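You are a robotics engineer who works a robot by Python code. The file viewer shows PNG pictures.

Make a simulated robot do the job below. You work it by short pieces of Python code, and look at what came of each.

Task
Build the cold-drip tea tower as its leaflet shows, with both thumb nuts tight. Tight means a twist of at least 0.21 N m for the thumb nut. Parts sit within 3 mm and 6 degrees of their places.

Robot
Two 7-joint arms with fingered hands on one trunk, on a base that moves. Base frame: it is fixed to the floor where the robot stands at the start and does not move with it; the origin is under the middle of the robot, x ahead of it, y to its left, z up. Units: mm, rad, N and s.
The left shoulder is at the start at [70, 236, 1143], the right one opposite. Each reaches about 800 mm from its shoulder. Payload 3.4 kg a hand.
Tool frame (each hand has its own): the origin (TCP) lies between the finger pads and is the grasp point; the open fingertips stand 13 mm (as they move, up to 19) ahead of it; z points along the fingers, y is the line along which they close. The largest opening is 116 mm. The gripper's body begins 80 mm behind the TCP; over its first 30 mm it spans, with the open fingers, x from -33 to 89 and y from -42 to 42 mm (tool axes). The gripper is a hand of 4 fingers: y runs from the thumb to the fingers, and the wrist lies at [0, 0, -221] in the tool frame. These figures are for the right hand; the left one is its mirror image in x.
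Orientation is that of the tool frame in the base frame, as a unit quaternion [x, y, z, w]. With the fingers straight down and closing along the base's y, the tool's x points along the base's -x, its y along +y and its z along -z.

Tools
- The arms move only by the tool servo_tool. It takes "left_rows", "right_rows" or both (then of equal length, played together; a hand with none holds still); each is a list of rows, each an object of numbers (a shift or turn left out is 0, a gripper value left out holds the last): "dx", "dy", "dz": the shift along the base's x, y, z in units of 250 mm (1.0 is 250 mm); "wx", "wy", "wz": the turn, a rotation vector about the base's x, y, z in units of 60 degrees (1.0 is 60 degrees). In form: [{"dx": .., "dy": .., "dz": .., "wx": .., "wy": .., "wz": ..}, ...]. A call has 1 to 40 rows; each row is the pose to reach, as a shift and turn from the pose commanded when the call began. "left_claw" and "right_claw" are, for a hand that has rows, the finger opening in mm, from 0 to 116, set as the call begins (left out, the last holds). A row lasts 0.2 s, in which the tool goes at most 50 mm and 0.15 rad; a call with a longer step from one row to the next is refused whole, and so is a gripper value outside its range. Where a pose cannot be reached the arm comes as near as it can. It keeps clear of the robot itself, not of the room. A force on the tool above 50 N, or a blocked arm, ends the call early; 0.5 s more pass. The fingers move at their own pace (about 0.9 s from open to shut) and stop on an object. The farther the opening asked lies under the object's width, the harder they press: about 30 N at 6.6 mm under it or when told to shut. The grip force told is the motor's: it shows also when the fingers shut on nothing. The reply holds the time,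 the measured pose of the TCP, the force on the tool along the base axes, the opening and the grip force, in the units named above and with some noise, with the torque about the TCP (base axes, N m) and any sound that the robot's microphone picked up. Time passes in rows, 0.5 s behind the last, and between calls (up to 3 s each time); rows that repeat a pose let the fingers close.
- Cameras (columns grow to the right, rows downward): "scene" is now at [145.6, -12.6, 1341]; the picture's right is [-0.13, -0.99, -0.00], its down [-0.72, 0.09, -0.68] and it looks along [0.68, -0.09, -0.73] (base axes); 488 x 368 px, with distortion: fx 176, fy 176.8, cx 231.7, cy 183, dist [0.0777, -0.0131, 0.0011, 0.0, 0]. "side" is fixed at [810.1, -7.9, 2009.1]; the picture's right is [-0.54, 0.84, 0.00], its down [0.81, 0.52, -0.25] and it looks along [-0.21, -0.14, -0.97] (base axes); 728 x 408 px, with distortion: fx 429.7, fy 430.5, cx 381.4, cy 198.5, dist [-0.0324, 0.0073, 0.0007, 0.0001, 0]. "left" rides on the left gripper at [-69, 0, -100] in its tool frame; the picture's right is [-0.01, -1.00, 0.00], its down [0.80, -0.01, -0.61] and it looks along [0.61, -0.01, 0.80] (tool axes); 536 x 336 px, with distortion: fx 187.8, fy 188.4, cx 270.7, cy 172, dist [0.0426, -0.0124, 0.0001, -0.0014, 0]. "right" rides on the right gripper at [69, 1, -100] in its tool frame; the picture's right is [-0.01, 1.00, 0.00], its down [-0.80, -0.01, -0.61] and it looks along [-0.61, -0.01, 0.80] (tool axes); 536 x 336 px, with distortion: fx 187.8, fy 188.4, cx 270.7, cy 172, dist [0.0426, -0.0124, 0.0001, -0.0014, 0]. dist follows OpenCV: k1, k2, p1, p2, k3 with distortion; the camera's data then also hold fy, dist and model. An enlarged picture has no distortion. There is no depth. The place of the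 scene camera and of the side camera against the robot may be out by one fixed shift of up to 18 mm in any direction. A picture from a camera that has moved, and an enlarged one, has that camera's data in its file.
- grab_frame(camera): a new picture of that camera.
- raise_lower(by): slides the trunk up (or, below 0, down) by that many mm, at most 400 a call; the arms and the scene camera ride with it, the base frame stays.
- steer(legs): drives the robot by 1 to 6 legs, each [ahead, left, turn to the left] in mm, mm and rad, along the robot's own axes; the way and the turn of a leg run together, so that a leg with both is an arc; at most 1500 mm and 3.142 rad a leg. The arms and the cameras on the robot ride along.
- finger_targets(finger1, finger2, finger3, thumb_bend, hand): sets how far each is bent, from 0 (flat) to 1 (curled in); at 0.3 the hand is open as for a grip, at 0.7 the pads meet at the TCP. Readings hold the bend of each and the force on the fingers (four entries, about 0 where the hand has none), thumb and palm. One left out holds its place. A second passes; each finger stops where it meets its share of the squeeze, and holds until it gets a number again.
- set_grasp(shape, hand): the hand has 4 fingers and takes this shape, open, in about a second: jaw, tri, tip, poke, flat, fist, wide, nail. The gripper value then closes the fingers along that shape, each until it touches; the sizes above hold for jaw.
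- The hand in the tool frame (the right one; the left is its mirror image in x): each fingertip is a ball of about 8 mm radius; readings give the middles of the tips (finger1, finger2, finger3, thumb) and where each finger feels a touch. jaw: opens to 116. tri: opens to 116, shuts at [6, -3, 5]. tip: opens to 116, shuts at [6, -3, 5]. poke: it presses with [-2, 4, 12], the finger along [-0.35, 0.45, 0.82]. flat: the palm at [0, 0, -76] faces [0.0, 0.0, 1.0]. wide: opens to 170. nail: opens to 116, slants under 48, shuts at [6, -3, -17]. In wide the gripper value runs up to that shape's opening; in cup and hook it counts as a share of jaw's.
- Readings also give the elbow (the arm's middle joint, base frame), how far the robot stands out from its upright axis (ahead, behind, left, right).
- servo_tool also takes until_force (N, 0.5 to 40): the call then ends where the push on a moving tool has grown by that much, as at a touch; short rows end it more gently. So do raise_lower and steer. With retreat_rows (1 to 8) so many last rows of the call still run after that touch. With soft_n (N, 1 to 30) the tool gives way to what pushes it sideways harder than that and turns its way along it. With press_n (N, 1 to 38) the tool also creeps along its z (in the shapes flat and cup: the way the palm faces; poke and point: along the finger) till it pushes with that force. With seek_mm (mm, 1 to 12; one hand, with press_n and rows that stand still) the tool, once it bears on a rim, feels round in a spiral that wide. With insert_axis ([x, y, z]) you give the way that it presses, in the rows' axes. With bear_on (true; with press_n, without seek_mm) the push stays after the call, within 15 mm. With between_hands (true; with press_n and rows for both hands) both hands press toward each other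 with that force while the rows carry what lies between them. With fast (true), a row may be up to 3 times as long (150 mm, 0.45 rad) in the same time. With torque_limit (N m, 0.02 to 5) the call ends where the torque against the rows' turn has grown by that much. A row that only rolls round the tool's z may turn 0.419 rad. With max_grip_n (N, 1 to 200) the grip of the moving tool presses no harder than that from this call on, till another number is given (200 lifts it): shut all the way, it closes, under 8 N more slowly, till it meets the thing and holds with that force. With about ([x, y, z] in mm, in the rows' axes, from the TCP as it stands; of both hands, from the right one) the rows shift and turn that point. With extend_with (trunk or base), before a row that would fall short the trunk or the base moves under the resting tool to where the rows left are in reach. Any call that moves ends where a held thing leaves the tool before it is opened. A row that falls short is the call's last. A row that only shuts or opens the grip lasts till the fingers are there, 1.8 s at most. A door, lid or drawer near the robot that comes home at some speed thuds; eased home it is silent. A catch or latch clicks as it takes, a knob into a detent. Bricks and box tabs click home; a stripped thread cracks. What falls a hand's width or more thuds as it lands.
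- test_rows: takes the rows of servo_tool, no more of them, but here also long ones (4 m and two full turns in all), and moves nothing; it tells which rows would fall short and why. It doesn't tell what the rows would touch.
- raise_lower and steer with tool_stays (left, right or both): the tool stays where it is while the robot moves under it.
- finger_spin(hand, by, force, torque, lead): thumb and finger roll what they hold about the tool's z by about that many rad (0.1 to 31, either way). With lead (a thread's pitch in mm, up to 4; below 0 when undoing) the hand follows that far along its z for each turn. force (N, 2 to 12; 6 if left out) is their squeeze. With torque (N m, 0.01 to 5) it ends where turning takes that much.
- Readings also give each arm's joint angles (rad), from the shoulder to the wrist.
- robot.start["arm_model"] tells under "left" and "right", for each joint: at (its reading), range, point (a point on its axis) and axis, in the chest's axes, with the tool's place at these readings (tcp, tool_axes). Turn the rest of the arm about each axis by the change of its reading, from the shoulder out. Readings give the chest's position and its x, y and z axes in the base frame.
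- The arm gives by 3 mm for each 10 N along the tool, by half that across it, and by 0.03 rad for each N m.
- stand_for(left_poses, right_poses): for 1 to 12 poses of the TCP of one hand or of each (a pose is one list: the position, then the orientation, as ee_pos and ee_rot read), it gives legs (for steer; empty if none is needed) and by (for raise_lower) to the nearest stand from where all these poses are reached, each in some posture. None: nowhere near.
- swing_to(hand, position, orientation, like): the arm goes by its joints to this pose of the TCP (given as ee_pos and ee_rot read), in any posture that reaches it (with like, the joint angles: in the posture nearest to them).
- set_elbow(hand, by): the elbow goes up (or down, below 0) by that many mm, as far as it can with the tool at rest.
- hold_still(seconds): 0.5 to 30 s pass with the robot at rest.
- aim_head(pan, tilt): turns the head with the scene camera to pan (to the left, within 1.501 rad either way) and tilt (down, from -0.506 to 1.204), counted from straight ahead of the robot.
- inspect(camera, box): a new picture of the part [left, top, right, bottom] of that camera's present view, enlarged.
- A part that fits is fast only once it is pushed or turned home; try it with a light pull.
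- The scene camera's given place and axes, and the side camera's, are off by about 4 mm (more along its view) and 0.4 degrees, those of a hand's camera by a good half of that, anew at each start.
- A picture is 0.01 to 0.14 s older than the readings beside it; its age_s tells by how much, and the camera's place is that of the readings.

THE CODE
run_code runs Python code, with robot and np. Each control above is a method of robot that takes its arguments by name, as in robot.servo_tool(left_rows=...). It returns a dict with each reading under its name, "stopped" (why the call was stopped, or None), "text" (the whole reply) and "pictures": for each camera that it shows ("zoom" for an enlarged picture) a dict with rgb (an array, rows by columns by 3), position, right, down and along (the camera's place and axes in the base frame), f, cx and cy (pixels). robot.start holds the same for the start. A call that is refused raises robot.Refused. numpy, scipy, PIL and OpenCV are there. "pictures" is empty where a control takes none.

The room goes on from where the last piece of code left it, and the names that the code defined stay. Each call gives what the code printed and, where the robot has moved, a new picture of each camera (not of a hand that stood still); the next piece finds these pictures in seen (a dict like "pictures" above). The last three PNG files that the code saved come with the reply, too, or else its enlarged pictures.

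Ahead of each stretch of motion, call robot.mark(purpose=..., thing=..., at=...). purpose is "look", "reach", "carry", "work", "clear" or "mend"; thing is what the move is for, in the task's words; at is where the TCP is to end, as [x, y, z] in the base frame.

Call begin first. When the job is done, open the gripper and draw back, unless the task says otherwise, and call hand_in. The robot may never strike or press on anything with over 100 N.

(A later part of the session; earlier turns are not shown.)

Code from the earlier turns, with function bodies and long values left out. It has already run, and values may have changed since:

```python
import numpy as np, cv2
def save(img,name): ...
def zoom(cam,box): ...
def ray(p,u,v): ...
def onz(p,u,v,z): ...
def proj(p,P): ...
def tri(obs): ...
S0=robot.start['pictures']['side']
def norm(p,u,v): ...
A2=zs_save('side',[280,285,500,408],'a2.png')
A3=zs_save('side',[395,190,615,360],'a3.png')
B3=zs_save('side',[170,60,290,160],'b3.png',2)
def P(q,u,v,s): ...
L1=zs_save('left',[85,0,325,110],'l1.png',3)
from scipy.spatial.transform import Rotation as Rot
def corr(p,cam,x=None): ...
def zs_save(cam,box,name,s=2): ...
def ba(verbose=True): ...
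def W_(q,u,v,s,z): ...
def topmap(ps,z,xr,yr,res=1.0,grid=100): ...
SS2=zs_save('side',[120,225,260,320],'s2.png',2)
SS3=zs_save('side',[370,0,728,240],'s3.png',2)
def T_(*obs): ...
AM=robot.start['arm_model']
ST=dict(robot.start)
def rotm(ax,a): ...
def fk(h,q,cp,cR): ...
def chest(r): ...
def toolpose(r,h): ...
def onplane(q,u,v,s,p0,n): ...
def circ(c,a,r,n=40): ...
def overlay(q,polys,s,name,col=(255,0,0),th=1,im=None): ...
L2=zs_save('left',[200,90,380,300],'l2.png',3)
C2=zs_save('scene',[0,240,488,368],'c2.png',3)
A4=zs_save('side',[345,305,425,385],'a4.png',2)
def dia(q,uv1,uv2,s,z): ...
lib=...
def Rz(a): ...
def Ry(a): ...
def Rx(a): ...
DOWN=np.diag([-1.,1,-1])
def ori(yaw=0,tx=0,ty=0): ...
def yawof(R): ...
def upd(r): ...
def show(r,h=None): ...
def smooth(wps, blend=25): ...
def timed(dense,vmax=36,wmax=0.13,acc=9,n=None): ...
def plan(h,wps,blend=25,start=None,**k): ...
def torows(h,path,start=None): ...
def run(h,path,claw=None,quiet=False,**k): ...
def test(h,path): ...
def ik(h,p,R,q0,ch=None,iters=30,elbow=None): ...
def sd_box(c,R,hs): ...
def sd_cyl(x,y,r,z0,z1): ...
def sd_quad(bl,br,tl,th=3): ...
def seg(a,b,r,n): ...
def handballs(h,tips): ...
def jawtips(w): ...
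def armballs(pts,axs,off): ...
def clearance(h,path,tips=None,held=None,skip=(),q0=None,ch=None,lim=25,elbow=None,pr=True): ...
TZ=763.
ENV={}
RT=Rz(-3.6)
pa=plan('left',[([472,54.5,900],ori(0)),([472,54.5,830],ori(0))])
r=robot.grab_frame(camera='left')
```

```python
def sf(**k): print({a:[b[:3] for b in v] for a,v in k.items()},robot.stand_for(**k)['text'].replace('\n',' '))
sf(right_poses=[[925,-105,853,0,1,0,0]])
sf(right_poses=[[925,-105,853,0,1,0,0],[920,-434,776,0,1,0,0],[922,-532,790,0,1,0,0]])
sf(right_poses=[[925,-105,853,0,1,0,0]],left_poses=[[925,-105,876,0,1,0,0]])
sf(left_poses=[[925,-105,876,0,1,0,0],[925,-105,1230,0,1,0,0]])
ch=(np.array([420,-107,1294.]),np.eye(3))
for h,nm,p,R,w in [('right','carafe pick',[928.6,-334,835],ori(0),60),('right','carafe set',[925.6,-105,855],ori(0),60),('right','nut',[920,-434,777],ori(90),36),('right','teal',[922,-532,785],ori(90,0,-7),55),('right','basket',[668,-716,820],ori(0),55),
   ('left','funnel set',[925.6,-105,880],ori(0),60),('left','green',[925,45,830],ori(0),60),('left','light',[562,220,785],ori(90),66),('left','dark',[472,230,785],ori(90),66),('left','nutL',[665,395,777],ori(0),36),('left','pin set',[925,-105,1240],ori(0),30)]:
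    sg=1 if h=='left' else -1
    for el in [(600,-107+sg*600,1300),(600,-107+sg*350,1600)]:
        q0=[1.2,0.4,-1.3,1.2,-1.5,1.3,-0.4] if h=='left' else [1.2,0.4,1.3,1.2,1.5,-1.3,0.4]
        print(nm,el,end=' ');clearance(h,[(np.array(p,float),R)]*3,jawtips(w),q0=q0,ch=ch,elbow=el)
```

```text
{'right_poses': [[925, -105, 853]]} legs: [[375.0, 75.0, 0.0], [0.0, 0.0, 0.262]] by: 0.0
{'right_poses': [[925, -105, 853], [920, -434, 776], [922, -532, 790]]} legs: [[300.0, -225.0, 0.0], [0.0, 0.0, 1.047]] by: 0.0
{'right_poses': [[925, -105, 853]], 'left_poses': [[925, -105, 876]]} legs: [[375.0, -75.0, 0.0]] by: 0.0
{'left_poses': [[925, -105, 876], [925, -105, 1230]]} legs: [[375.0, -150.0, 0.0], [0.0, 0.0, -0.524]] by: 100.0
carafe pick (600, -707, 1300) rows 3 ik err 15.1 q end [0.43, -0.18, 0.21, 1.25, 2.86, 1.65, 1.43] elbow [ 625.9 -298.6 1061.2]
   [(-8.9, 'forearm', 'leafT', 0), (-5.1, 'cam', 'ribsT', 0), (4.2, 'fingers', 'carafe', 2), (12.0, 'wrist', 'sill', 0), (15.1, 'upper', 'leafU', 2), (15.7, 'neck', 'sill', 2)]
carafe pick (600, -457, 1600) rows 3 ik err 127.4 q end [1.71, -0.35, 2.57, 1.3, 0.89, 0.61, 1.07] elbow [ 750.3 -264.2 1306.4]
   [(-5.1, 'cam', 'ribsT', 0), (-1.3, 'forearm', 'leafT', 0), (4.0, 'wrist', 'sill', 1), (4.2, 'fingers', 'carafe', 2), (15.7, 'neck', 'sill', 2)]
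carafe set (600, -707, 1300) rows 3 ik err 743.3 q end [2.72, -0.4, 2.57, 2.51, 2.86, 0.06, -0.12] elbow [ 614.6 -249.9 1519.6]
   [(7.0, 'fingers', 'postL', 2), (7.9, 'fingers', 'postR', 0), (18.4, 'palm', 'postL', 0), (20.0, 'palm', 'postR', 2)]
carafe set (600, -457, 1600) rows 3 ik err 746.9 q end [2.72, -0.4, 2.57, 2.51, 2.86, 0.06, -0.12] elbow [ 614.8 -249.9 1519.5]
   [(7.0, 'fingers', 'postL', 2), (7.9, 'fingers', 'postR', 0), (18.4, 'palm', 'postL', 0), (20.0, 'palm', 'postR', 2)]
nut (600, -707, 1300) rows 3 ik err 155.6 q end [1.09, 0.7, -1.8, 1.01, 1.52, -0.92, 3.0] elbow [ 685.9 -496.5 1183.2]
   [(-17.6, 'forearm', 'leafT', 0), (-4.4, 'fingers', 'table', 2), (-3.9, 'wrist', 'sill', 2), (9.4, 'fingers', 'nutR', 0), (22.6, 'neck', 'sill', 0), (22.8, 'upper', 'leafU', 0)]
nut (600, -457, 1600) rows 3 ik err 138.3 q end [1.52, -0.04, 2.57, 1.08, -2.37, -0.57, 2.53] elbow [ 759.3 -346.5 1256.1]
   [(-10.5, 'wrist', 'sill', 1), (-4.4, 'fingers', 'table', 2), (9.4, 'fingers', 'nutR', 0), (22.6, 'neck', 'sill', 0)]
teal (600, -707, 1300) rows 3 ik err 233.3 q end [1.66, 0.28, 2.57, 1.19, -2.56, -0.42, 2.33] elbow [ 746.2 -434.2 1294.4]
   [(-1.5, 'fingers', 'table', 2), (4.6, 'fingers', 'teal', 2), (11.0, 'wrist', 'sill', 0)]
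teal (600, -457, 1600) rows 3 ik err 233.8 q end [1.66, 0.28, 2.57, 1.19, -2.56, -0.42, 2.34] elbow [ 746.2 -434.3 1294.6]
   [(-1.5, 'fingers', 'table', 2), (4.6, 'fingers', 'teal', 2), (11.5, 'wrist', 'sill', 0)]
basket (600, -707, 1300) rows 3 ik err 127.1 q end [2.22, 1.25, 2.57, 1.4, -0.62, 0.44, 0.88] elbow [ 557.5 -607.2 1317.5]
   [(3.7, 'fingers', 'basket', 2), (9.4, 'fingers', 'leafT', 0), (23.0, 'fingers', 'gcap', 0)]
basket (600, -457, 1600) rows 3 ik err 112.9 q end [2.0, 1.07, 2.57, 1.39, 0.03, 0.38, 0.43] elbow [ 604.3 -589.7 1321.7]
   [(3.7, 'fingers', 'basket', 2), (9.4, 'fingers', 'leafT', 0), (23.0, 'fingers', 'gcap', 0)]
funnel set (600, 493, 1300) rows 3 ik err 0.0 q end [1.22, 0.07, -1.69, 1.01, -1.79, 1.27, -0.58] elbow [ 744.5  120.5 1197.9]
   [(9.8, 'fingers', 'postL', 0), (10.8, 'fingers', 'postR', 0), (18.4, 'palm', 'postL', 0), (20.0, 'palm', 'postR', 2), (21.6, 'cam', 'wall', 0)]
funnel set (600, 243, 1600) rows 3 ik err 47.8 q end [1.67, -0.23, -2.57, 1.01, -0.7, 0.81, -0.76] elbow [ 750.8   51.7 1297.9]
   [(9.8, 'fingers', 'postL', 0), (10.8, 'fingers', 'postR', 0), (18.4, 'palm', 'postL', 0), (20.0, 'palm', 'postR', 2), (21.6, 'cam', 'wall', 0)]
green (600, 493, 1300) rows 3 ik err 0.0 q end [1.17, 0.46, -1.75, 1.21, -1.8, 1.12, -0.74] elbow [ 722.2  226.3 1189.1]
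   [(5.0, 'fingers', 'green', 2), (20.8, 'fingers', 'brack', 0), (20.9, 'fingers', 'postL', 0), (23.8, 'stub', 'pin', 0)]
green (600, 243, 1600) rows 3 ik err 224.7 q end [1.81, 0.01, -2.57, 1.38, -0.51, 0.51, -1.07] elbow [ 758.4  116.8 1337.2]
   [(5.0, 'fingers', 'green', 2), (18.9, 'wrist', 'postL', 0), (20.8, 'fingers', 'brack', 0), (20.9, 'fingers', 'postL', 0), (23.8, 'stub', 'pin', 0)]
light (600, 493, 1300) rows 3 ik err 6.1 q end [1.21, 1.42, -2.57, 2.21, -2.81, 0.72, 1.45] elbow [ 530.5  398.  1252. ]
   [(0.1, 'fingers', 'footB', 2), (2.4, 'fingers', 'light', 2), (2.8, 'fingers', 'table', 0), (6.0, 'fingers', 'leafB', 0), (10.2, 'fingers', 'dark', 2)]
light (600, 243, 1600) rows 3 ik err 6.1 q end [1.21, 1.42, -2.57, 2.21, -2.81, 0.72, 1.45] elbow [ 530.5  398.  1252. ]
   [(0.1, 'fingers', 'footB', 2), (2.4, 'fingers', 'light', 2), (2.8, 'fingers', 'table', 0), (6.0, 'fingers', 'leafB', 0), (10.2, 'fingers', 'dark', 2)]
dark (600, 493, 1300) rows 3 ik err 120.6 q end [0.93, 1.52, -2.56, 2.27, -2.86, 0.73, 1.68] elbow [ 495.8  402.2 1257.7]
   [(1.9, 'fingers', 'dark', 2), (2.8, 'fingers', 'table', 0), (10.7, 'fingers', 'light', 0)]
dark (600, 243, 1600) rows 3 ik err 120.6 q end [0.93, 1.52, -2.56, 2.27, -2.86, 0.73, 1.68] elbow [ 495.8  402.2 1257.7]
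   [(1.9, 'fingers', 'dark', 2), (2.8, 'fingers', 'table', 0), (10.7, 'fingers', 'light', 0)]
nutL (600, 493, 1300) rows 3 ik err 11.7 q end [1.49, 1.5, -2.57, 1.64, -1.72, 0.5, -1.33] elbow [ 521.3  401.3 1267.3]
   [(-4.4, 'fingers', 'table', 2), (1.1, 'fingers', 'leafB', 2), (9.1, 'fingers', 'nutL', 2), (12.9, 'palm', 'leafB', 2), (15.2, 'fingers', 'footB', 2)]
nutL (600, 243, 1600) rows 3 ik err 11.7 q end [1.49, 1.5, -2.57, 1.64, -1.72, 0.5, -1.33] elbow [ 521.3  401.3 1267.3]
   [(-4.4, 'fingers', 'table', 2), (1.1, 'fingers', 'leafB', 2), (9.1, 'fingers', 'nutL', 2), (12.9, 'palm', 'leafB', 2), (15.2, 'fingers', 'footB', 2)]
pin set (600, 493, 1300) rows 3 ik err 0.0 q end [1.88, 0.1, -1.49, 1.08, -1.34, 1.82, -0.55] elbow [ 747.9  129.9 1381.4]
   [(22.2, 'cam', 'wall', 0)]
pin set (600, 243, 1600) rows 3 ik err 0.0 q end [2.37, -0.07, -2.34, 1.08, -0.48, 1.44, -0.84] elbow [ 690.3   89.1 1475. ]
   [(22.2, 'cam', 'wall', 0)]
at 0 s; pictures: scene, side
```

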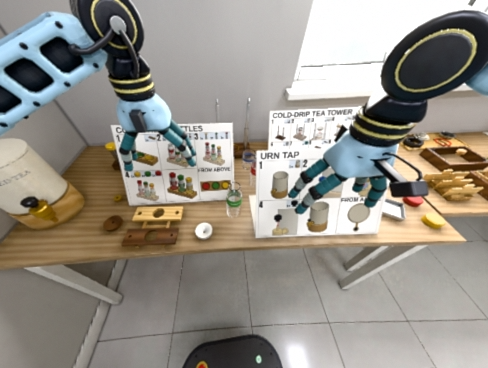

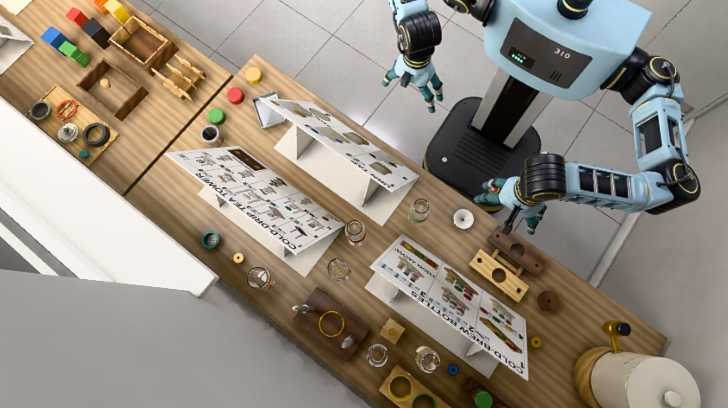

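```python
lib2=r'''
def un(a): a=np.array(a,float);return a/np.linalg.norm(a)
def pk1(w,u,v):
    u=u-w*(w@u);v=v-w*(w@v);return np.arctan2(w@np.cross(u,v),u@v)
def pk2(w1,w2,u,v):
    c=w1@w2;a=(c*(w2@u)-w1@v)/(c*c-1);b=(c*(w1@v)-w2@u)/(c*c-1);x=np.cross(w1,w2)
    g=(u@u-a*a-b*b-2*a*b*c)/(x@x)
    if g<0: return []
    return [(pk1(w1,z,v),pk1(w2,u,z)) for z in(a*w1+b*w2+s*np.sqrt(g)*x for s in(1,-1))]
def ikall(h,p,R,q3,ch=None,margin=0.03):
    cp,cR=ch or chest(ST);m=AM[h];A=[un(a) for a in m['axis']];Pn=np.array(m['point']);at=np.array(m['at']);rg=np.array(m['range'])
    S=Pn[1];W0=Pn[5];R0=np.array(m['tool_axes']).T
    Rt=cR.T@R@np.linalg.inv(R0);w=cR.T@(p-cp)+Rt@(W0-np.array(m['tcp']))
    u=W0-Pn[3];v=S-Pn[3];a=A[3];up=u-a*(a@u);vp=v-a*(a@v);d2=(w-S)@(w-S)-(a@(u-v))**2
    cs=(up@up+vp@vp-d2)/(2*np.linalg.norm(up)*np.linalg.norm(vp))
    if abs(cs)>1: return []
    out=[]
    def wrap(x,i):
        mid=rg[i].mean();return (x+at[i]-mid+np.pi)%(2*np.pi)-np.pi+mid
    for s in(1,-1):
        t4=pk1(a,u,v)+s*np.arccos(cs)
        if not rg[3,0]<wrap(t4,3)<rg[3,1]: continue
        R4=rotm(a,t4);R3=rotm(A[2],q3-at[2]);x=R3@(R4@u+Pn[3]-S)
        for t1,t2 in pk2(A[0],A[1],x,w-S):
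            M=(rotm(A[0],t1)@rotm(A[1],t2)@R3@R4).T@Rt
            for t5,t6 in pk2(A[4],A[5],A[6],M@A[6]):
                M7=(rotm(A[4],t5)@rotm(A[5],t6)).T@M;e=np.cross(A[6],[1,0,0.]);t7=pk1(A[6],e,M7@e)
                q=np.array([wrap(t,i) for i,t in enumerate([t1,t2,q3-at[2],t4,t5,t6,t7])])
                if np.all(q>rg[:,0]+margin)&np.all(q<rg[:,1]-margin): out.append(q)
    return out
def postures(h,p,R,ch=None,step=0.25,names=('wrist','forearm','upper'),branch=None):
    ch=ch or chest(ST)
    for q3 in np.arange(-2.5,2.51,step):
        for q in ikall(h,np.array(p,float),R,q3,ch):
            if branch and np.sign(q[5])!=branch: continue
            pp,RR,pts,axs=fk(h,q,*ch);B=armballs(pts,axs,0)
            best=sorted([(round(float((f(v[:,:3])-v[:,3]).min()),1),k,n) for k,v in B.items() for n,f in ENV.items()])[:2]
            if best[0][0]>-12: print('   ',np.round(q,2).tolist(),pts[3].round(),best)
'''
open('lib2.py','w').write(lib2);exec(lib2)
for h in ['left','right']:
    p,R,_,_=fk(h,ST[h+'_joint angles'],*chest(ST));print([np.round(q,3).tolist() for q in ikall(h,p,R,ST[h+'_joint angles'][2])])
for lift in (150,230):
  ch=(np.array([420,-107,1144.+lift]),np.eye(3));print('LIFT',lift)
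  for h,nm,p,R in [('right','carafe pick',[928.6,-334,835],ori(0)),('right','carafe set',[925.6,-105,855],ori(0)),('right','nut',[920,-434,780],ori(90)),('right','teal',[922,-532,785],ori(90,0,-7))]:
    print(nm);postures(h,p,R,ch)
```

```text
, 0.91, 1.01, 0.66, 1.14] [ 738. -274. 1287.] [(18.6, 'wrist', 'sill'), (51.3, 'wrist', 'wall')]
carafe set
nut
    [0.89, 0.18, -2.5, 0.07, 2.62, -0.84, 2.96] [ 684. -375. 1186.] [(1.5, 'wrist', 'sill'), (19.7, 'forearm', 'leafT')]
    [0.89, 0.18, -2.5, 0.07, -0.53, 0.84, -0.19] [ 684. -375. 1186.] [(1.5, 'wrist', 'sill'), (19.6, 'forearm', 'leafT')]
    [0.99, 0.26, -2.5, 0.32, -0.61, 0.74, -0.09] [ 700. -397. 1209.] [(3.1, 'wrist', 'sill'), (29.0, 'forearm', 'leafT')]
    [0.88, 0.19, -2.25, 0.07, 2.36, -0.85, 2.97] [ 687. -372. 1188.] [(1.7, 'wrist', 'sill'), (19.3, 'forearm', 'leafT')]
    [0.88, 0.19, -2.25, 0.07, -0.78, 0.85, -0.18] [ 687. -372. 1188.] [(1.8, 'wrist', 'sill'), (19.2, 'forearm', 'leafT')]
    [0.97, 0.29, -2.25, 0.32, -0.89, 0.77, -0.05] [ 698. -400. 1207.] [(3.8, 'wrist', 'sill'), (27.0, 'forearm', 'leafT')]
    [0.87, 0.19, -2.0, 0.07, -1.03, 0.85, -0.17] [ 689. -370. 1190.] [(2.0, 'wrist', 'sill'), (18.7, 'forearm', 'leafT')]
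    [0.93, 0.31, -2.0, 0.32, -1.15, 0.8, -0.03] [ 695. -402. 1205.] [(3.3, 'wrist', 'sill'), (23.9, 'forearm', 'leafT')]
    [0.86, 0.2, -1.75, 0.07, -1.29, 0.86, -0.16] [ 692. -368. 1193.] [(2.0, 'wrist', 'sill'), (18.0, 'forearm', 'leafT')]
    [0.89, 0.33, -1.75, 0.32, -1.39, 0.83, -0.01] [ 692. -403. 1202.] [(3.2, 'wrist', 'sill'), (20.8, 'forearm', 'leafT')]
    [0.85, 0.2, -1.5, 0.07, -1.53, 0.87, -0.16] [ 695. -368. 1197.] [(1.9, 'wrist', 'sill'), (17.4, 'forearm', 'leafT')]
    [0.84, 0.33, -1.5, 0.32, -1.63, 0.87, -0.01] [ 689. -404. 1198.] [(2.9, 'wrist', 'sill'), (17.7, 'forearm', 'leafT')]
    [0.84, 0.2, -1.25, 0.07, -1.78, 0.88, -0.16] [ 698. -369. 1200.] [(1.8, 'wrist', 'sill'), (16.6, 'forearm', 'leafT')]
    [0.8, 0.32, -1.25, 0.32, -1.86, 0.91, -0.02] [ 687. -403. 1195.] [(2.8, 'wrist', 'sill'), (14.4, 'forearm', 'leafT')]
    [0.84, 0.19, -1.0, 0.07, -2.03, 0.89, -0.17] [ 700. -371. 1203.] [(1.6, 'wrist', 'sill'), (15.9, 'forearm', 'leafT')]
    [0.76, 0.3, -1.0, 0.32, -2.09, 0.94, -0.03] [ 684. -401. 1192.] [(3.0, 'wrist', 'sill'), (10.9, 'forearm', 'leafT')]
    [0.83, 0.19, -0.75, 0.07, 0.87, -0.89, 2.97] [ 702. -374. 1206.] [(1.3, 'wrist', 'sill'), (15.4, 'forearm', 'leafT')]
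    [0.83, 0.19, -0.75, 0.07, -2.27, 0.89, -0.17] [ 702. -374. 1206.] [(1.4, 'wrist', 'sill'), (15.3, 'forearm', 'leafT')]
    [0.73, 0.28, -0.75, 0.32, -2.32, 0.97, -0.06] [ 682. -398. 1189.] [(3.5, 'wrist', 'sill'), (7.9, 'forearm', 'leafT')]
    [0.82, 0.18, -0.5, 0.07, 0.62, -0.9, 2.96] [ 704. -377. 1209.] [(1.1, 'wrist', 'sill'), (14.9, 'forearm', 'leafT')]
    [0.82, 0.18, -0.5, 0.07, -2.52, 0.9, -0.18] [ 704. -377. 1209.] [(1.2, 'wrist', 'sill'), (14.8, 'forearm', 'leafT')]
    [0.71, 0.24, -0.5, 0.32, -2.54, 0.99, -0.1] [ 681. -395. 1187.] [(2.6, 'wrist', 'sill'), (4.9, 'forearm', 'leafT')]
    [0.82, 0.17, -0.25, 0.07, 0.38, -0.9, 2.95] [ 704. -381. 1210.] [(0.8, 'wrist', 'sill'), (14.4, 'forearm', 'leafT')]
    [0.82, 0.17, -0.25, 0.07, -2.76, 0.9, -0.19] [ 704. -381. 1210.] [(0.9, 'wrist', 'sill'), (14.3, 'forearm', 'leafT')]
    [0.69, 0.2, -0.25, 0.32, -2.77, 1.01, -0.14] [ 680. -391. 1185.] [(1.6, 'wrist', 'sill'), (2.7, 'forearm', 'leafT')]
    [0.82, 0.16, 0.0, 0.07, 0.14, -0.91, 2.94] [ 704. -386. 1211.] [(0.5, 'wrist', 'sill'), (14.1, 'forearm', 'leafT')]
    [0.68, 0.16, 0.0, 0.32, 0.15, -1.02, 2.96] [ 680. -386. 1184.] [(0.5, 'wrist', 'sill'), (1.5, 'forearm', 'leafT')]
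    [0.82, 0.15, 0.25, 0.07, -0.11, -0.91, 2.93] [ 703. -390. 1211.] [(0.3, 'wrist', 'sill'), (14.1, 'forearm', 'leafT')]
    [0.69, 0.12, 0.25, 0.32, -0.08, -1.02, 2.92] [ 681. -382. 1184.] [(-0.6, 'wrist', 'sill'), (1.3, 'forearm', 'leafT')]
    [0.82, 0.14, 0.5, 0.07, -0.35, -0.9, 2.92] [ 702. -394. 1210.] [(0.1, 'wrist', 'sill'), (14.3, 'forearm', 'leafT')]
    [0.82, 0.14, 0.5, 0.07, 2.79, 0.9, -0.22] [ 702. -394. 1210.] [(0.2, 'wrist', 'sill'), (14.2, 'forearm', 'leafT')]
    [0.71, 0.08, 0.5, 0.32, -0.31, -1.02, 2.87] [ 683. -378. 1185.] [(-1.5, 'wrist', 'sill'), (2.1, 'forearm', 'leafT')]
    [0.71, 0.08, 0.5, 0.32, 2.83, 1.02, -0.27] [ 683. -378. 1185.] [(-1.4, 'wrist', 'sill'), (2.1, 'forearm', 'leafT')]
    [0.83, 0.13, 0.75, 0.07, -0.59, -0.9, 2.91] [ 699. -398. 1209.] [(-0.1, 'wrist', 'sill'), (14.6, 'forearm', 'leafT')]
    [0.83, 0.13, 0.75, 0.07, 2.55, 0.9, -0.23] [ 699. -398. 1209.] [(0.0, 'wrist', 'sill'), (14.5, 'forearm', 'leafT')]
    [0.73, 0.04, 0.75, 0.32, -0.54, -1.0, 2.83] [ 685. -374. 1186.] [(-2.3, 'wrist', 'sill'), (4.0, 'forearm', 'leafT')]
    [0.73, 0.04, 0.75, 0.32, 2.6, 1.0, -0.31] [ 685. -374. 1186.] [(-2.2, 'wrist', 'sill'), (3.9, 'forearm', 'leafT')]
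    [0.84, 0.13, 1.0, 0.07, -0.84, -0.89, 2.9] [ 697. -401. 1207.] [(-0.2, 'wrist', 'sill'), (15.0, 'forearm', 'leafT')]
    [0.84, 0.13, 1.0, 0.07, 2.3, 0.89, -0.24] [ 697. -401. 1207.] [(-0.1, 'wrist', 'sill'), (14.9, 'forearm', 'leafT')]
    [0.76, 0.02, 1.0, 0.32, -0.77, -0.98, 2.79] [ 688. -371. 1189.] [(-2.9, 'wrist', 'sill'), (6.7, 'forearm', 'leafT')]
    [0.76, 0.02, 1.0, 0.32, 2.37, 0.98, -0.35] [ 688. -371. 1189.] [(-2.8, 'wrist', 'sill'), (6.6, 'forearm', 'leafT')]
    [0.84, 0.12, 1.25, 0.07, -1.09, -0.89, 2.89] [ 694. -403. 1204.] [(-0.3, 'wrist', 'sill'), (15.6, 'forearm', 'leafT')]
    [0.84, 0.12, 1.25, 0.07, 2.06, 0.89, -0.25] [ 694. -403. 1204.] [(-0.2, 'wrist', 'sill'), (15.5, 'forearm', 'leafT')]
    [0.8, -0.0, 1.25, 0.32, -1.01, -0.95, 2.76] [ 691. -369. 1191.] [(-3.3, 'wrist', 'sill'), (10.1, 'forearm', 'leafT')]
    [0.8, -0.0, 1.25, 0.32, 2.14, 0.95, -0.38] [ 691. -369. 1191.] [(-3.1, 'wrist', 'sill'), (10.0, 'forearm', 'leafT')]
    [0.85, 0.12, 1.5, 0.07, -1.34, -0.88, 2.89] [ 691. -404. 1200.] [(-0.3, 'wrist', 'sill'), (16.2, 'forearm', 'leafT')]
    [0.85, 0.12, 1.5, 0.07, 1.81, 0.88, -0.25] [ 691. -404. 1200.] [(-0.2, 'wrist', 'sill'), (16.1, 'forearm', 'leafT')]
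    [0.85, -0.01, 1.5, 0.32, -1.24, -0.91, 2.74] [ 694. -368. 1195.] [(-3.3, 'wrist', 'sill'), (14.0, 'forearm', 'leafT')]
    [0.85, -0.01, 1.5, 0.32, 1.9, 0.91, -0.4] [ 694. -368. 1195.] [(-3.1, 'wrist', 'sill'), (13.9, 'forearm', 'leafT')]
    [0.86, 0.12, 1.75, 0.07, -1.59, -0.87, 2.89] [ 688. -403. 1197.] [(-0.2, 'wrist', 'sill'), (16.9, 'forearm', 'leafT')]
    [0.86, 0.12, 1.75, 0.07, 1.56, 0.87, -0.25] [ 688. -403. 1197.] [(-0.1, 'wrist', 'sill'), (16.9, 'forearm', 'leafT')]
    [0.89, -0.01, 1.75, 0.32, -1.49, -0.87, 2.73] [ 697. -368. 1198.] [(-3.0, 'wrist', 'sill'), (17.0, 'forearm', 'leafT')]
    [0.89, -0.01, 1.75, 0.32, 1.65, 0.87, -0.41] [ 697. -368. 1198.] [(-2.8, 'wrist', 'sill'), (16.9, 'forearm', 'leafT')]
    [0.87, 0.12, 2.0, 0.07, -1.84, -0.86, 2.89] [ 685. -402. 1194.] [(-0.1, 'wrist', 'sill'), (17.7, 'forearm', 'leafT')]
    [0.87, 0.12, 2.0, 0.07, 1.3, 0.86, -0.25] [ 685. -402. 1194.] [(0.0, 'wrist', 'sill'), (17.6, 'forearm', 'leafT')]
    [0.93, 0.0, 2.0, 0.32, -1.74, -0.83, 2.73] [ 699. -370. 1202.] [(-3.0, 'wrist', 'sill'), (20.1, 'forearm', 'leafT')]
    [0.93, 0.0, 2.0, 0.32, 1.4, 0.83, -0.41] [ 699. -370. 1202.] [(-3.0, 'wrist', 'sill'), (20.0, 'forearm', 'leafT')]
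    [0.88, 0.13, 2.25, 0.07, -2.09, -0.85, 2.89] [ 683. -400. 1190.] [(0.1, 'wrist', 'sill'), (18.3, 'forearm', 'leafT')]
    [0.88, 0.13, 2.25, 0.07, 1.05, 0.85, -0.25] [ 683. -400. 1190.] [(0.2, 'wrist', 'sill'), (18.3, 'forearm', 'leafT')]
    [0.97, 0.03, 2.25, 0.32, -2.0, -0.8, 2.75] [ 701. -372. 1205.] [(-3.0, 'wrist', 'sill'), (23.1, 'forearm', 'leafT')]
    [0.97, 0.03, 2.25, 0.32, 1.14, 0.8, -0.39] [ 701. -372. 1205.] [(-2.9, 'wrist', 'sill'), (23.0, 'forearm', 'leafT')]
    [0.89, 0.14, 2.5, 0.07, -2.35, -0.85, 2.9] [ 682. -397. 1188.] [(0.3, 'wrist', 'sill'), (18.9, 'forearm', 'leafT')]
    [0.89, 0.14, 2.5, 0.07, 0.79, 0.85, -0.24] [ 682. -397. 1188.] [(0.3, 'wrist', 'sill'), (18.9, 'forearm', 'leafT')]
    [1.0, 0.06, 2.5, 0.32, -2.27, -0.76, 2.78] [ 703. -375. 1208.] [(-2.7, 'wrist', 'sill'), (25.8, 'forearm', 'leafT')]
    [1.0, 0.06, 2.5, 0.32, 0.87, 0.77, -0.36] [ 703. -375. 1208.] [(-2.6, 'wrist', 'sill'), (25.7, 'forearm', 'leafT')]
teal
at 0 s; pictures: none, as the robot has not moved
```

```python
def postures(h,p,R,ch=None,q3s=(1.0,1.5,2.0,2.4),both=False):
    ch=ch or chest(ST);sg=1 if h=='right' else -1
    for q3 in q3s:
        for q in ikall(h,np.array(p,float),R,sg*q3,ch):
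            if (not both and np.sign(q[5])!=-sg) or q[1]>1.57: continue
            pp,RR,pts,axs=fk(h,q,*ch);B=armballs(pts,axs,0)
            best=sorted([(round(float((f(v[:,:3])-v[:,3]).min())),k,n) for k,v in B.items() for n,f in ENV.items()])[:2]
            print('   ',np.round(q,2).tolist(),pts[3].round(),best)
for lift in (90,140):
  ch=(np.array([420,-107,1144.+lift]),np.eye(3));print('LIFT',lift)
  for h,nm,p,R in [('right','carafe pick',[928.6,-334,835],ori(0)),('right','carafe set',[925.6,-105,855],ori(0)),('right','nut',[920,-434,780],ori(-90)),('right','teal',[922,-532,785],ori(-90,0,-7))]:
    print(nm);postures(h,p,R,ch)
```

```text
LIFT 90
carafe pick
carafe set
nut
    [1.56, -0.28, 2.4, 1.26, -1.88, -0.78, -0.86] [ 755. -285. 1210.] [(-8, 'wrist', 'sill'), (29, 'forearm', 'sill')]
teal
    [0.7, -0.16, 1.0, 1.23, -0.56, -1.46, -0.82] [ 675. -323. 1035.] [(-17, 'forearm', 'leafT'), (11, 'wrist', 'sill')]
    [1.01, -0.26, 1.5, 1.23, -0.97, -1.26, -1.04] [ 718. -299. 1092.] [(-14, 'forearm', 'leafT'), (11, 'wrist', 'sill')]
    [1.33, -0.2, 2.0, 1.23, -1.36, -1.0, -1.16] [ 750. -312. 1158.] [(11, 'forearm', 'leafT'), (12, 'wrist', 'sill')]
    [1.56, -0.04, 2.4, 1.23, -1.75, -0.74, -1.17] [ 761. -351. 1210.] [(12, 'wrist', 'sill'), (27, 'forearm', 'leafT')]
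LIFT 140
carafe pick
carafe set
nut
    [0.69, -0.31, 1.0, 1.07, -0.75, -1.35, -0.61] [ 670. -282. 1088.] [(-18, 'forearm', 'leafT'), (-6, 'wrist', 'sill')]
    [1.22, -0.35, 2.0, 1.07, -1.51, -0.94, -0.82] [ 733. -275. 1182.] [(-7, 'wrist', 'sill'), (19, 'forearm', 'leafT')]
    [1.4, -0.22, 2.4, 1.07, -1.9, -0.74, -0.79] [ 751. -303. 1219.] [(-8, 'wrist', 'sill'), (30, 'forearm', 'sill')]
teal
    [0.66, -0.09, 1.0, 1.04, -0.51, -1.32, -0.77] [ 668. -342. 1078.] [(-18, 'forearm', 'leafT'), (11, 'wrist', 'sill')]
    [0.93, -0.18, 1.5, 1.04, -0.93, -1.15, -0.97] [ 708. -322. 1122.] [(-14, 'forearm', 'leafT'), (11, 'wrist', 'sill')]
    [1.2, -0.13, 2.0, 1.04, -1.34, -0.93, -1.09] [ 739. -333. 1175.] [(11, 'wrist', 'sill'), (12, 'forearm', 'leafT')]
    [1.39, 0.01, 2.4, 1.04, -1.73, -0.71, -1.11] [ 752. -364. 1215.] [(11, 'wrist', 'sill'), (25, 'forearm', 'leafT')]
at 0 s; pictures: none, as the robot has not moved
```

```python
def postures(h,p,R,ch=None,q3s=(-1.2,-1.6,-2.0,-2.4),br=None):
    ch=ch or chest(ST);br=br or (-1 if h=='right' else 1)
    for q3 in q3s:
        for q in ikall(h,np.array(p,float),R,q3,ch):
            if np.sign(q[5])!=br or q[1]>1.9: continue
            pp,RR,pts,axs=fk(h,q,*ch);B=armballs(pts,axs,0)
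            best=sorted([(round(float((f(v[:,:3])-v[:,3]).min())),k,n) for k,v in B.items() for n,f in ENV.items()])[:2]
            print('   ',np.round(q,2).tolist(),pts[3].round(),best)
for lift in (140,):
  ch=(np.array([420,-107,1144.+lift]),np.eye(3));print('LIFT',lift)
  for h,nm,p,R in [('right','carafe pick',[928.6,-334,835],ori(0)),('right','carafe set',[925.6,-105,855],ori(0)),('right','nut',[920,-434,780],ori(-90)),('right','teal',[922,-532,785],ori(-90,0,-7)),('right','basket',[668,-716,820],ori(0))]:
    print(nm);postures(h,p,R,ch)
print(test('right',plan('right',[([500,-210,1000],ori(0)),([505,-210,720],ori(0))])))
print(test('right',plan('right',[([500,-210,1000],ori(0)),([505,0,1000],ori(0)),([505,0,720],ori(0))])))
```

```text
LIFT 140
carafe pick
    [0.86, 0.63, -1.2, 1.28, 1.05, -1.34, -0.96] [ 674. -481. 1138.] [(10, 'wrist', 'sill'), (24, 'forearm', 'leafT')]
    [1.11, 0.66, -1.6, 1.28, 1.3, -1.18, -0.89] [ 696. -488. 1180.] [(11, 'wrist', 'sill'), (43, 'forearm', 'leafT')]
    [1.36, 0.61, -2.0, 1.28, 1.55, -0.99, -0.86] [ 718. -479. 1222.] [(11, 'wrist', 'sill'), (48, 'wrist', 'wall')]
    [1.57, 0.48, -2.4, 1.28, 1.88, -0.79, -0.89] [ 739. -451. 1264.] [(11, 'wrist', 'sill'), (48, 'wrist', 'wall')]
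carafe set
    [0.93, 0.0, -1.2, 0.94, 0.86, -1.45, -0.71] [ 713. -317. 1130.] [(12, 'forearm', 'postR'), (25, 'wrist', 'postL')]
    [1.14, 0.04, -1.6, 0.94, 1.24, -1.29, -0.62] [ 736. -325. 1170.] [(17, 'forearm', 'postR'), (27, 'wrist', 'postL')]
    [1.35, -0.01, -2.0, 0.94, 1.64, -1.1, -0.59] [ 751. -314. 1213.] [(27, 'forearm', 'postR'), (27, 'wrist', 'postL')]
    [1.53, -0.14, -2.4, 0.94, 2.1, -0.91, -0.66] [ 754. -286. 1252.] [(26, 'wrist', 'postL'), (28, 'wrist', 'postR')]
nut
    [0.79, 0.71, -1.2, 1.07, 1.14, -1.16, 0.34] [ 654. -501. 1134.] [(-11, 'forearm', 'leafT'), (-5, 'wrist', 'sill')]
    [1.01, 0.74, -1.6, 1.07, 1.38, -1.02, 0.39] [ 674. -506. 1166.] [(-6, 'wrist', 'sill'), (4, 'forearm', 'leafT')]
    [1.22, 0.7, -2.0, 1.07, 1.64, -0.87, 0.41] [ 695. -500. 1196.] [(-5, 'wrist', 'sill'), (19, 'forearm', 'leafT')]
    [1.4, 0.6, -2.4, 1.07, 1.98, -0.71, 0.35] [ 717. -480. 1224.] [(-5, 'wrist', 'sill'), (31, 'forearm', 'leafT')]
teal
    [0.76, 0.89, -1.2, 1.04, 1.26, -0.97, 0.14] [ 628. -538. 1153.] [(-12, 'forearm', 'leafT'), (17, 'wrist', 'sill')]
    [0.98, 0.91, -1.6, 1.04, 1.48, -0.85, 0.17] [ 645. -541. 1179.] [(-1, 'forearm', 'leafT'), (17, 'wrist', 'sill')]
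    [1.2, 0.88, -2.0, 1.04, 1.72, -0.72, 0.16] [ 664. -537. 1204.] [(9, 'forearm', 'leafT'), (17, 'wrist', 'sill')]
    [1.39, 0.79, -2.4, 1.04, 2.04, -0.58, 0.09] [ 687. -523. 1227.] [(19, 'forearm', 'leafT'), (19, 'wrist', 'sill')]
basket
    [0.24, 1.63, -1.2, 1.39, 1.91, -0.66, -1.96] [ 500. -617. 1276.] [(84, 'wrist', 'leafT'), (134, 'wrist', 'ribsT')]
    [0.67, 1.62, -1.6, 1.39, 1.87, -0.68, -1.95] [ 495. -617. 1273.] [(84, 'wrist', 'leafT'), (134, 'wrist', 'ribsT')]
    [1.09, 1.63, -2.0, 1.39, 1.84, -0.7, -1.94] [ 491. -617. 1269.] [(84, 'wrist', 'leafT'), (134, 'wrist', 'ribsT')]
    [1.54, 1.65, -2.4, 1.39, 1.79, -0.73, -1.93] [ 484. -617. 1263.] [(83, 'wrist', 'leafT'), (134, 'wrist', 'ribsT')]
right hand would fall short: row 12, 13, 14, 15, 16 (row 12: joint 1, 2 at its end (1 is at the shoulder); short by 35.0 mm and 0.0 rad; another posture of the arm reaches the last pose; with extend_with the robot looks for a place from which the rows are in reach)
right fingertips at the last pose, as now bent (base frame): [[485.0, -143.0, 716.0], [523.0, -143.0, 716.0], [523.0, -275.0, 716.0], [485.0, -275.0, 716.0]]
right hand would fall short: row 9, 10, 11, 12, 13, 14, 15, 16, 17, 18, 19, 20, 21, 22 (row 9: joint 1, 2 at its end (1 is at the shoulder); short by 14.0 mm and 0.0 rad; another posture of the arm reaches the last pose; with extend_with the robot looks for a place from which the rows are in reach)
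right fingertips at the last pose, as now bent (base frame): [[485.0, 67.0, 716.0], [523.0, 67.0, 716.0], [523.0, -65.0, 716.0], [485.0, -65.0, 716.0]]
at 0 s; pictures: scene, side
```

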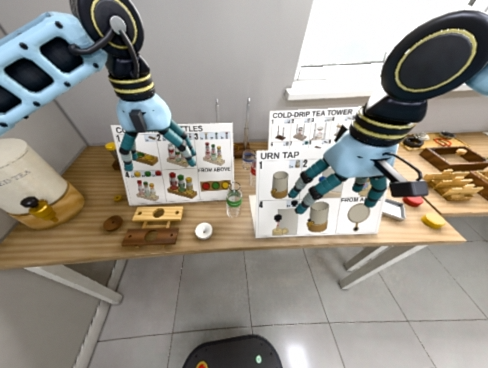

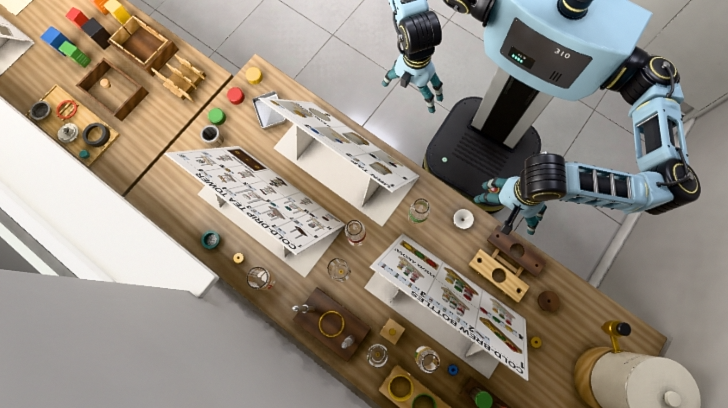

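```python
robot.mark(purpose='reach',thing='white funnel',at=[472,54.5,782])
pa=plan('left',[([472,54.5,920],ori(0)),([472,54.5,825],ori(0))],blend=60)
r=run('left',pa,claw=66)
F1=zs_save('left',[190,40,350,200],'f1.png',3)
F2=zs_save('scene',[175,170,255,250],'f2.png',3)
```

```text
t 3.5 stopped: None
left [469.5  54.8 825. ] yaw 0.1 zaxis [-0.002, 0.002, -1.0] F [-0.2, 0.8, 0.2] T [-0.02, -0.01, 0.02] w 65.9 gf 0.1 jaw
   tips [[-19.0, 40.2, 5.0], [18.6, 40.5, 4.9], [19.7, -40.8, 4.3], [-18.8, -41.7, 4.3]] ff [0.0, 0.0, 0.0, 0.0, 0.0, 0.1] bend [0.47, 0.47, 0.47, 0.47]
   q [1.443, 0.414, -1.702, 1.58, -1.691, 1.391, -0.386] elbow [327.3, 318.9, 1108.4]
  > left joints allow a turn about the tool's z of: [2.618, -3.665]
  chest [2.7, 0.5, 1142.5] base [0.7, 1.0, -0.003]
at 3 s; pictures: scene, left, side, f1.png, f2.png
```

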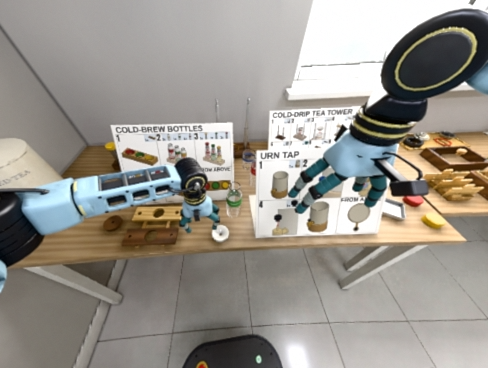

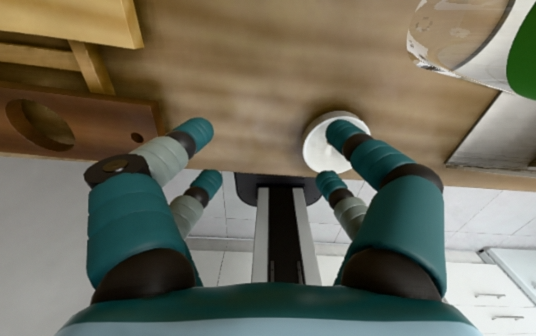

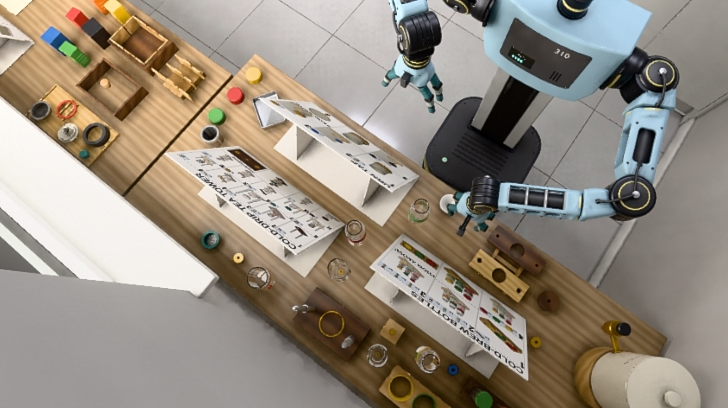

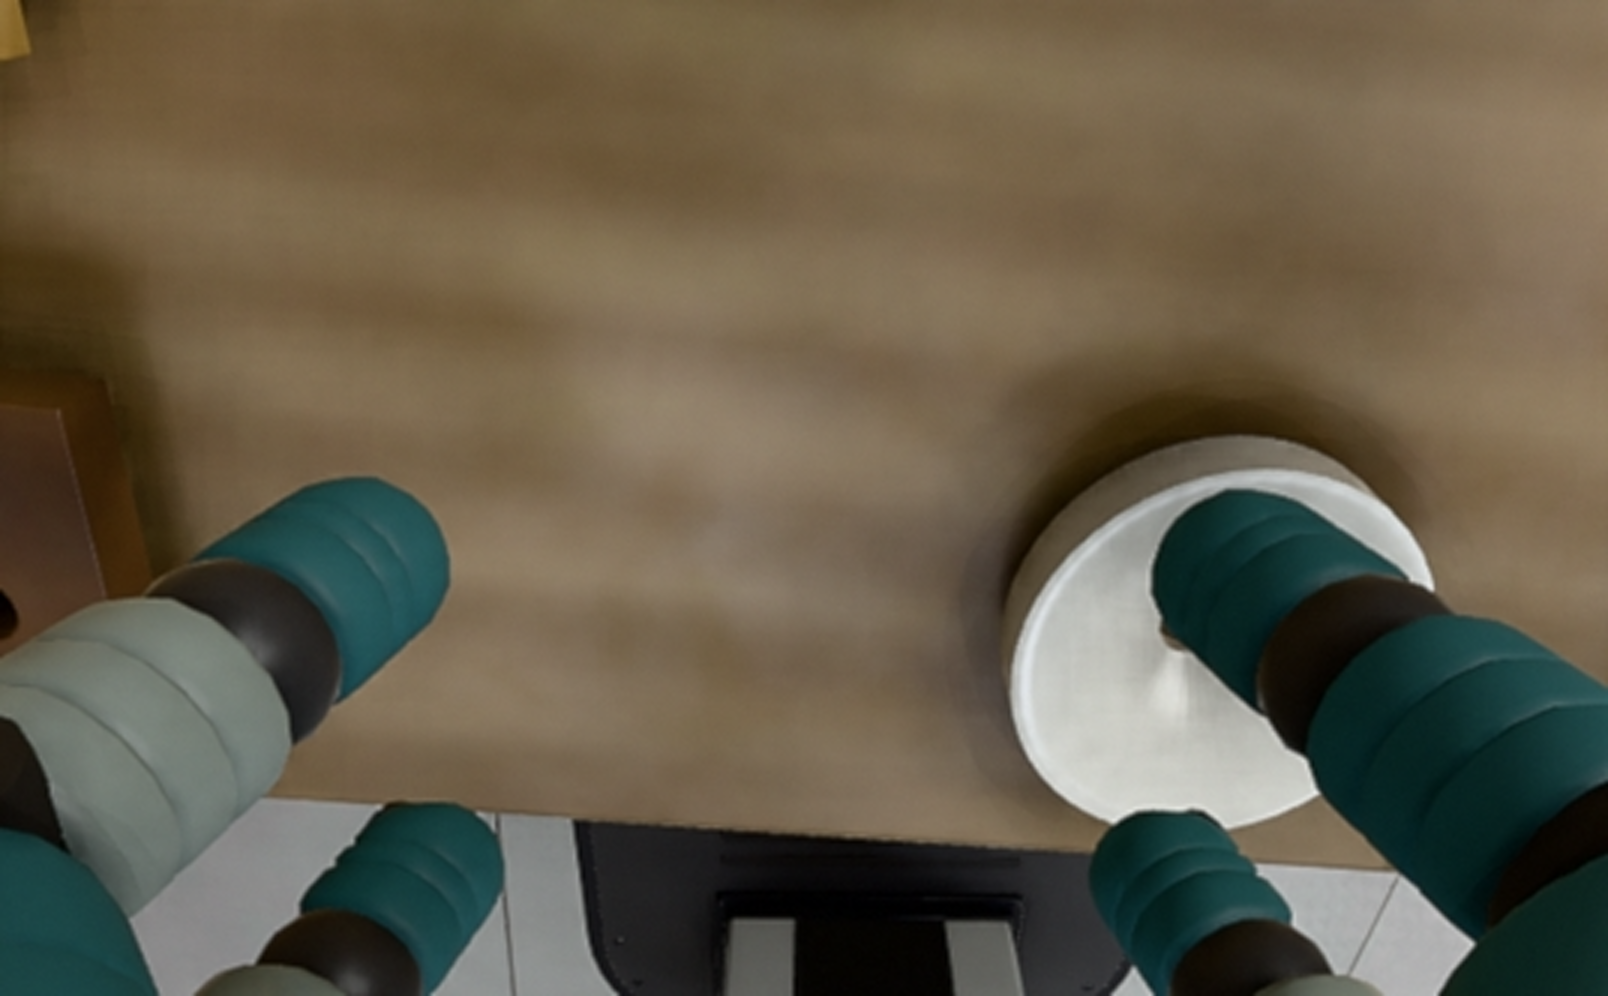

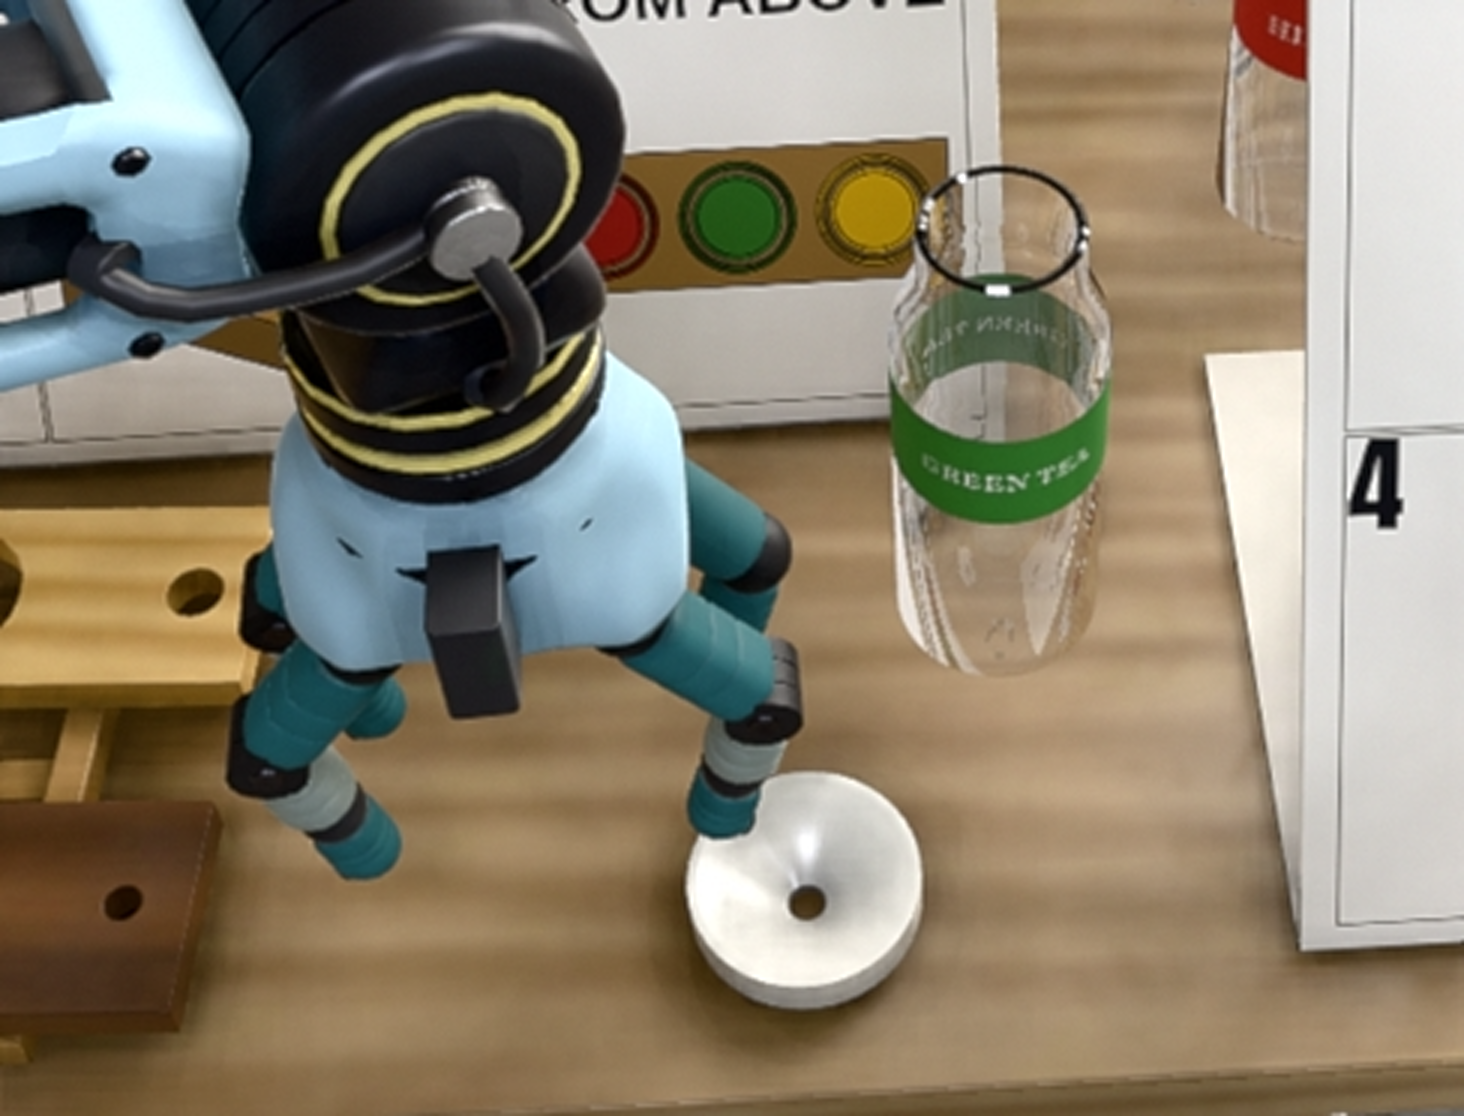

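```python
print(r['text'])
G=robot.grab_frame(camera='side')['pictures']['side'];G['cam']='side'
d=np.abs(cv2.GaussianBlur(G['rgb'].astype(np.float32),(3,3),0)-cv2.GaussianBlur(S0['rgb'].astype(np.float32),(3,3),0)).max(2)
save(cv2.resize(np.clip(d*4,0,255).astype(np.uint8),None,fx=2,fy=2),'d.png')
print('hole',W_(F2,807,902,3,765),'rim',W_(F2,804,879,3,776.8))
p,R=toolpose(ST,'left')
for nm,uv in [('knuckleR',(765,700)),('knuckleL',(268,755)),('dipR',(730,778)),('dipL',(335,818)),('tipR',(722,812)),('tipL',(370,850)),('baseR',(640,620)),('baseL',(350,660))]:
    print(nm,R.T@(onplane(F2,*uv,3,p+R[:,0]*19,R[:,0])-p))
F3=zs_save('side',[400,170,520,260],'f3.png',2)
```

```text
time: 3.5
left_ee_pos: [469.5, 54.8, 825.0]
left_ee_rot: [-0.001, 1.0, 0.001, -0.001]
left_wrist_force: [-0.2, 0.8, 0.2]
left_torque: [-0.02, -0.01, 0.02]
left_grip_width: 65.9
left_gripper_force: 0.1
left_shape: jaw
left_bend: [0.47, 0.47, 0.47, 0.47]
left_finger forces: [0.0, 0.0, 0.0, 0.0, 0.0, 0.1]
left_fingertips: [[-19.0, 40.2, 5.0], [18.6, 40.5, 4.9], [19.7, -40.8, 4.3], [-18.8, -41.7, 4.3]]
left_joint angles: [1.443, 0.414, -1.702, 1.58, -1.691, 1.391, -0.386]
left_elbow: [327.3, 318.9, 1108.4]
right_ee_pos: [346.2, -223.5, 1076.7]
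right_ee_rot: [0.0, 1.0, 0.0, -0.001]
right_wrist_force: [0.3, -0.4, 0.6]
right_torque: [0.01, -0.01, 0.02]
right_grip_width: 116.2
right_gripper_force: 0.0
right_shape: jaw
right_bend: [0.3, 0.3, 0.3, 0.3]
right_finger forces: [0.0, 0.0, 0.0, 0.0, 0.0, 0.0]
right_fingertips: [[19.0, 66.5, 4.7], [-19.4, 65.7, 5.3], [-19.6, -66.3, 4.8], [19.6, -66.3, 4.9]]
right_joint angles: [-0.271, 2.192, 0.709, 2.194, 2.262, -1.492, -0.668]
right_elbow: [137.6, -447.3, 1304.6]
left joints allow a turn about the tool's z of: [2.618, -3.665]
trunk travel left (down, up): [-650.0, 290.0]
robot x, y, heading: [0.7, 1.0, -0.003]
stands out: [566.0, 263.0, 384.0, 523.0]
chest position: [2.7, 0.5, 1142.5]
chest axes: [[1.0, 0.0, -0.0025], [0.0, 1.0, 0.0007], [0.0025, -0.0007, 1.0]]
head pan, tilt: [-0.129, 0.817]
hole [454.6  -3.  765. ] rim [454.7  -2.9 776.8]
knuckleR [ 19.  -53.3 -42.3]
knuckleL [ 19.   54.7 -42.2]
dipR [ 19.  -43.3 -11. ]
dipL [ 19.   45.8 -12.9]
tipR [ 19.  -40.4   3.8]
tipL [19.  40.7  2.9]
baseR [ 19.  -29.2 -78.4]
baseL [ 19.   31.3 -75.1]
at 3 s; pictures: d.png, f3.png
```

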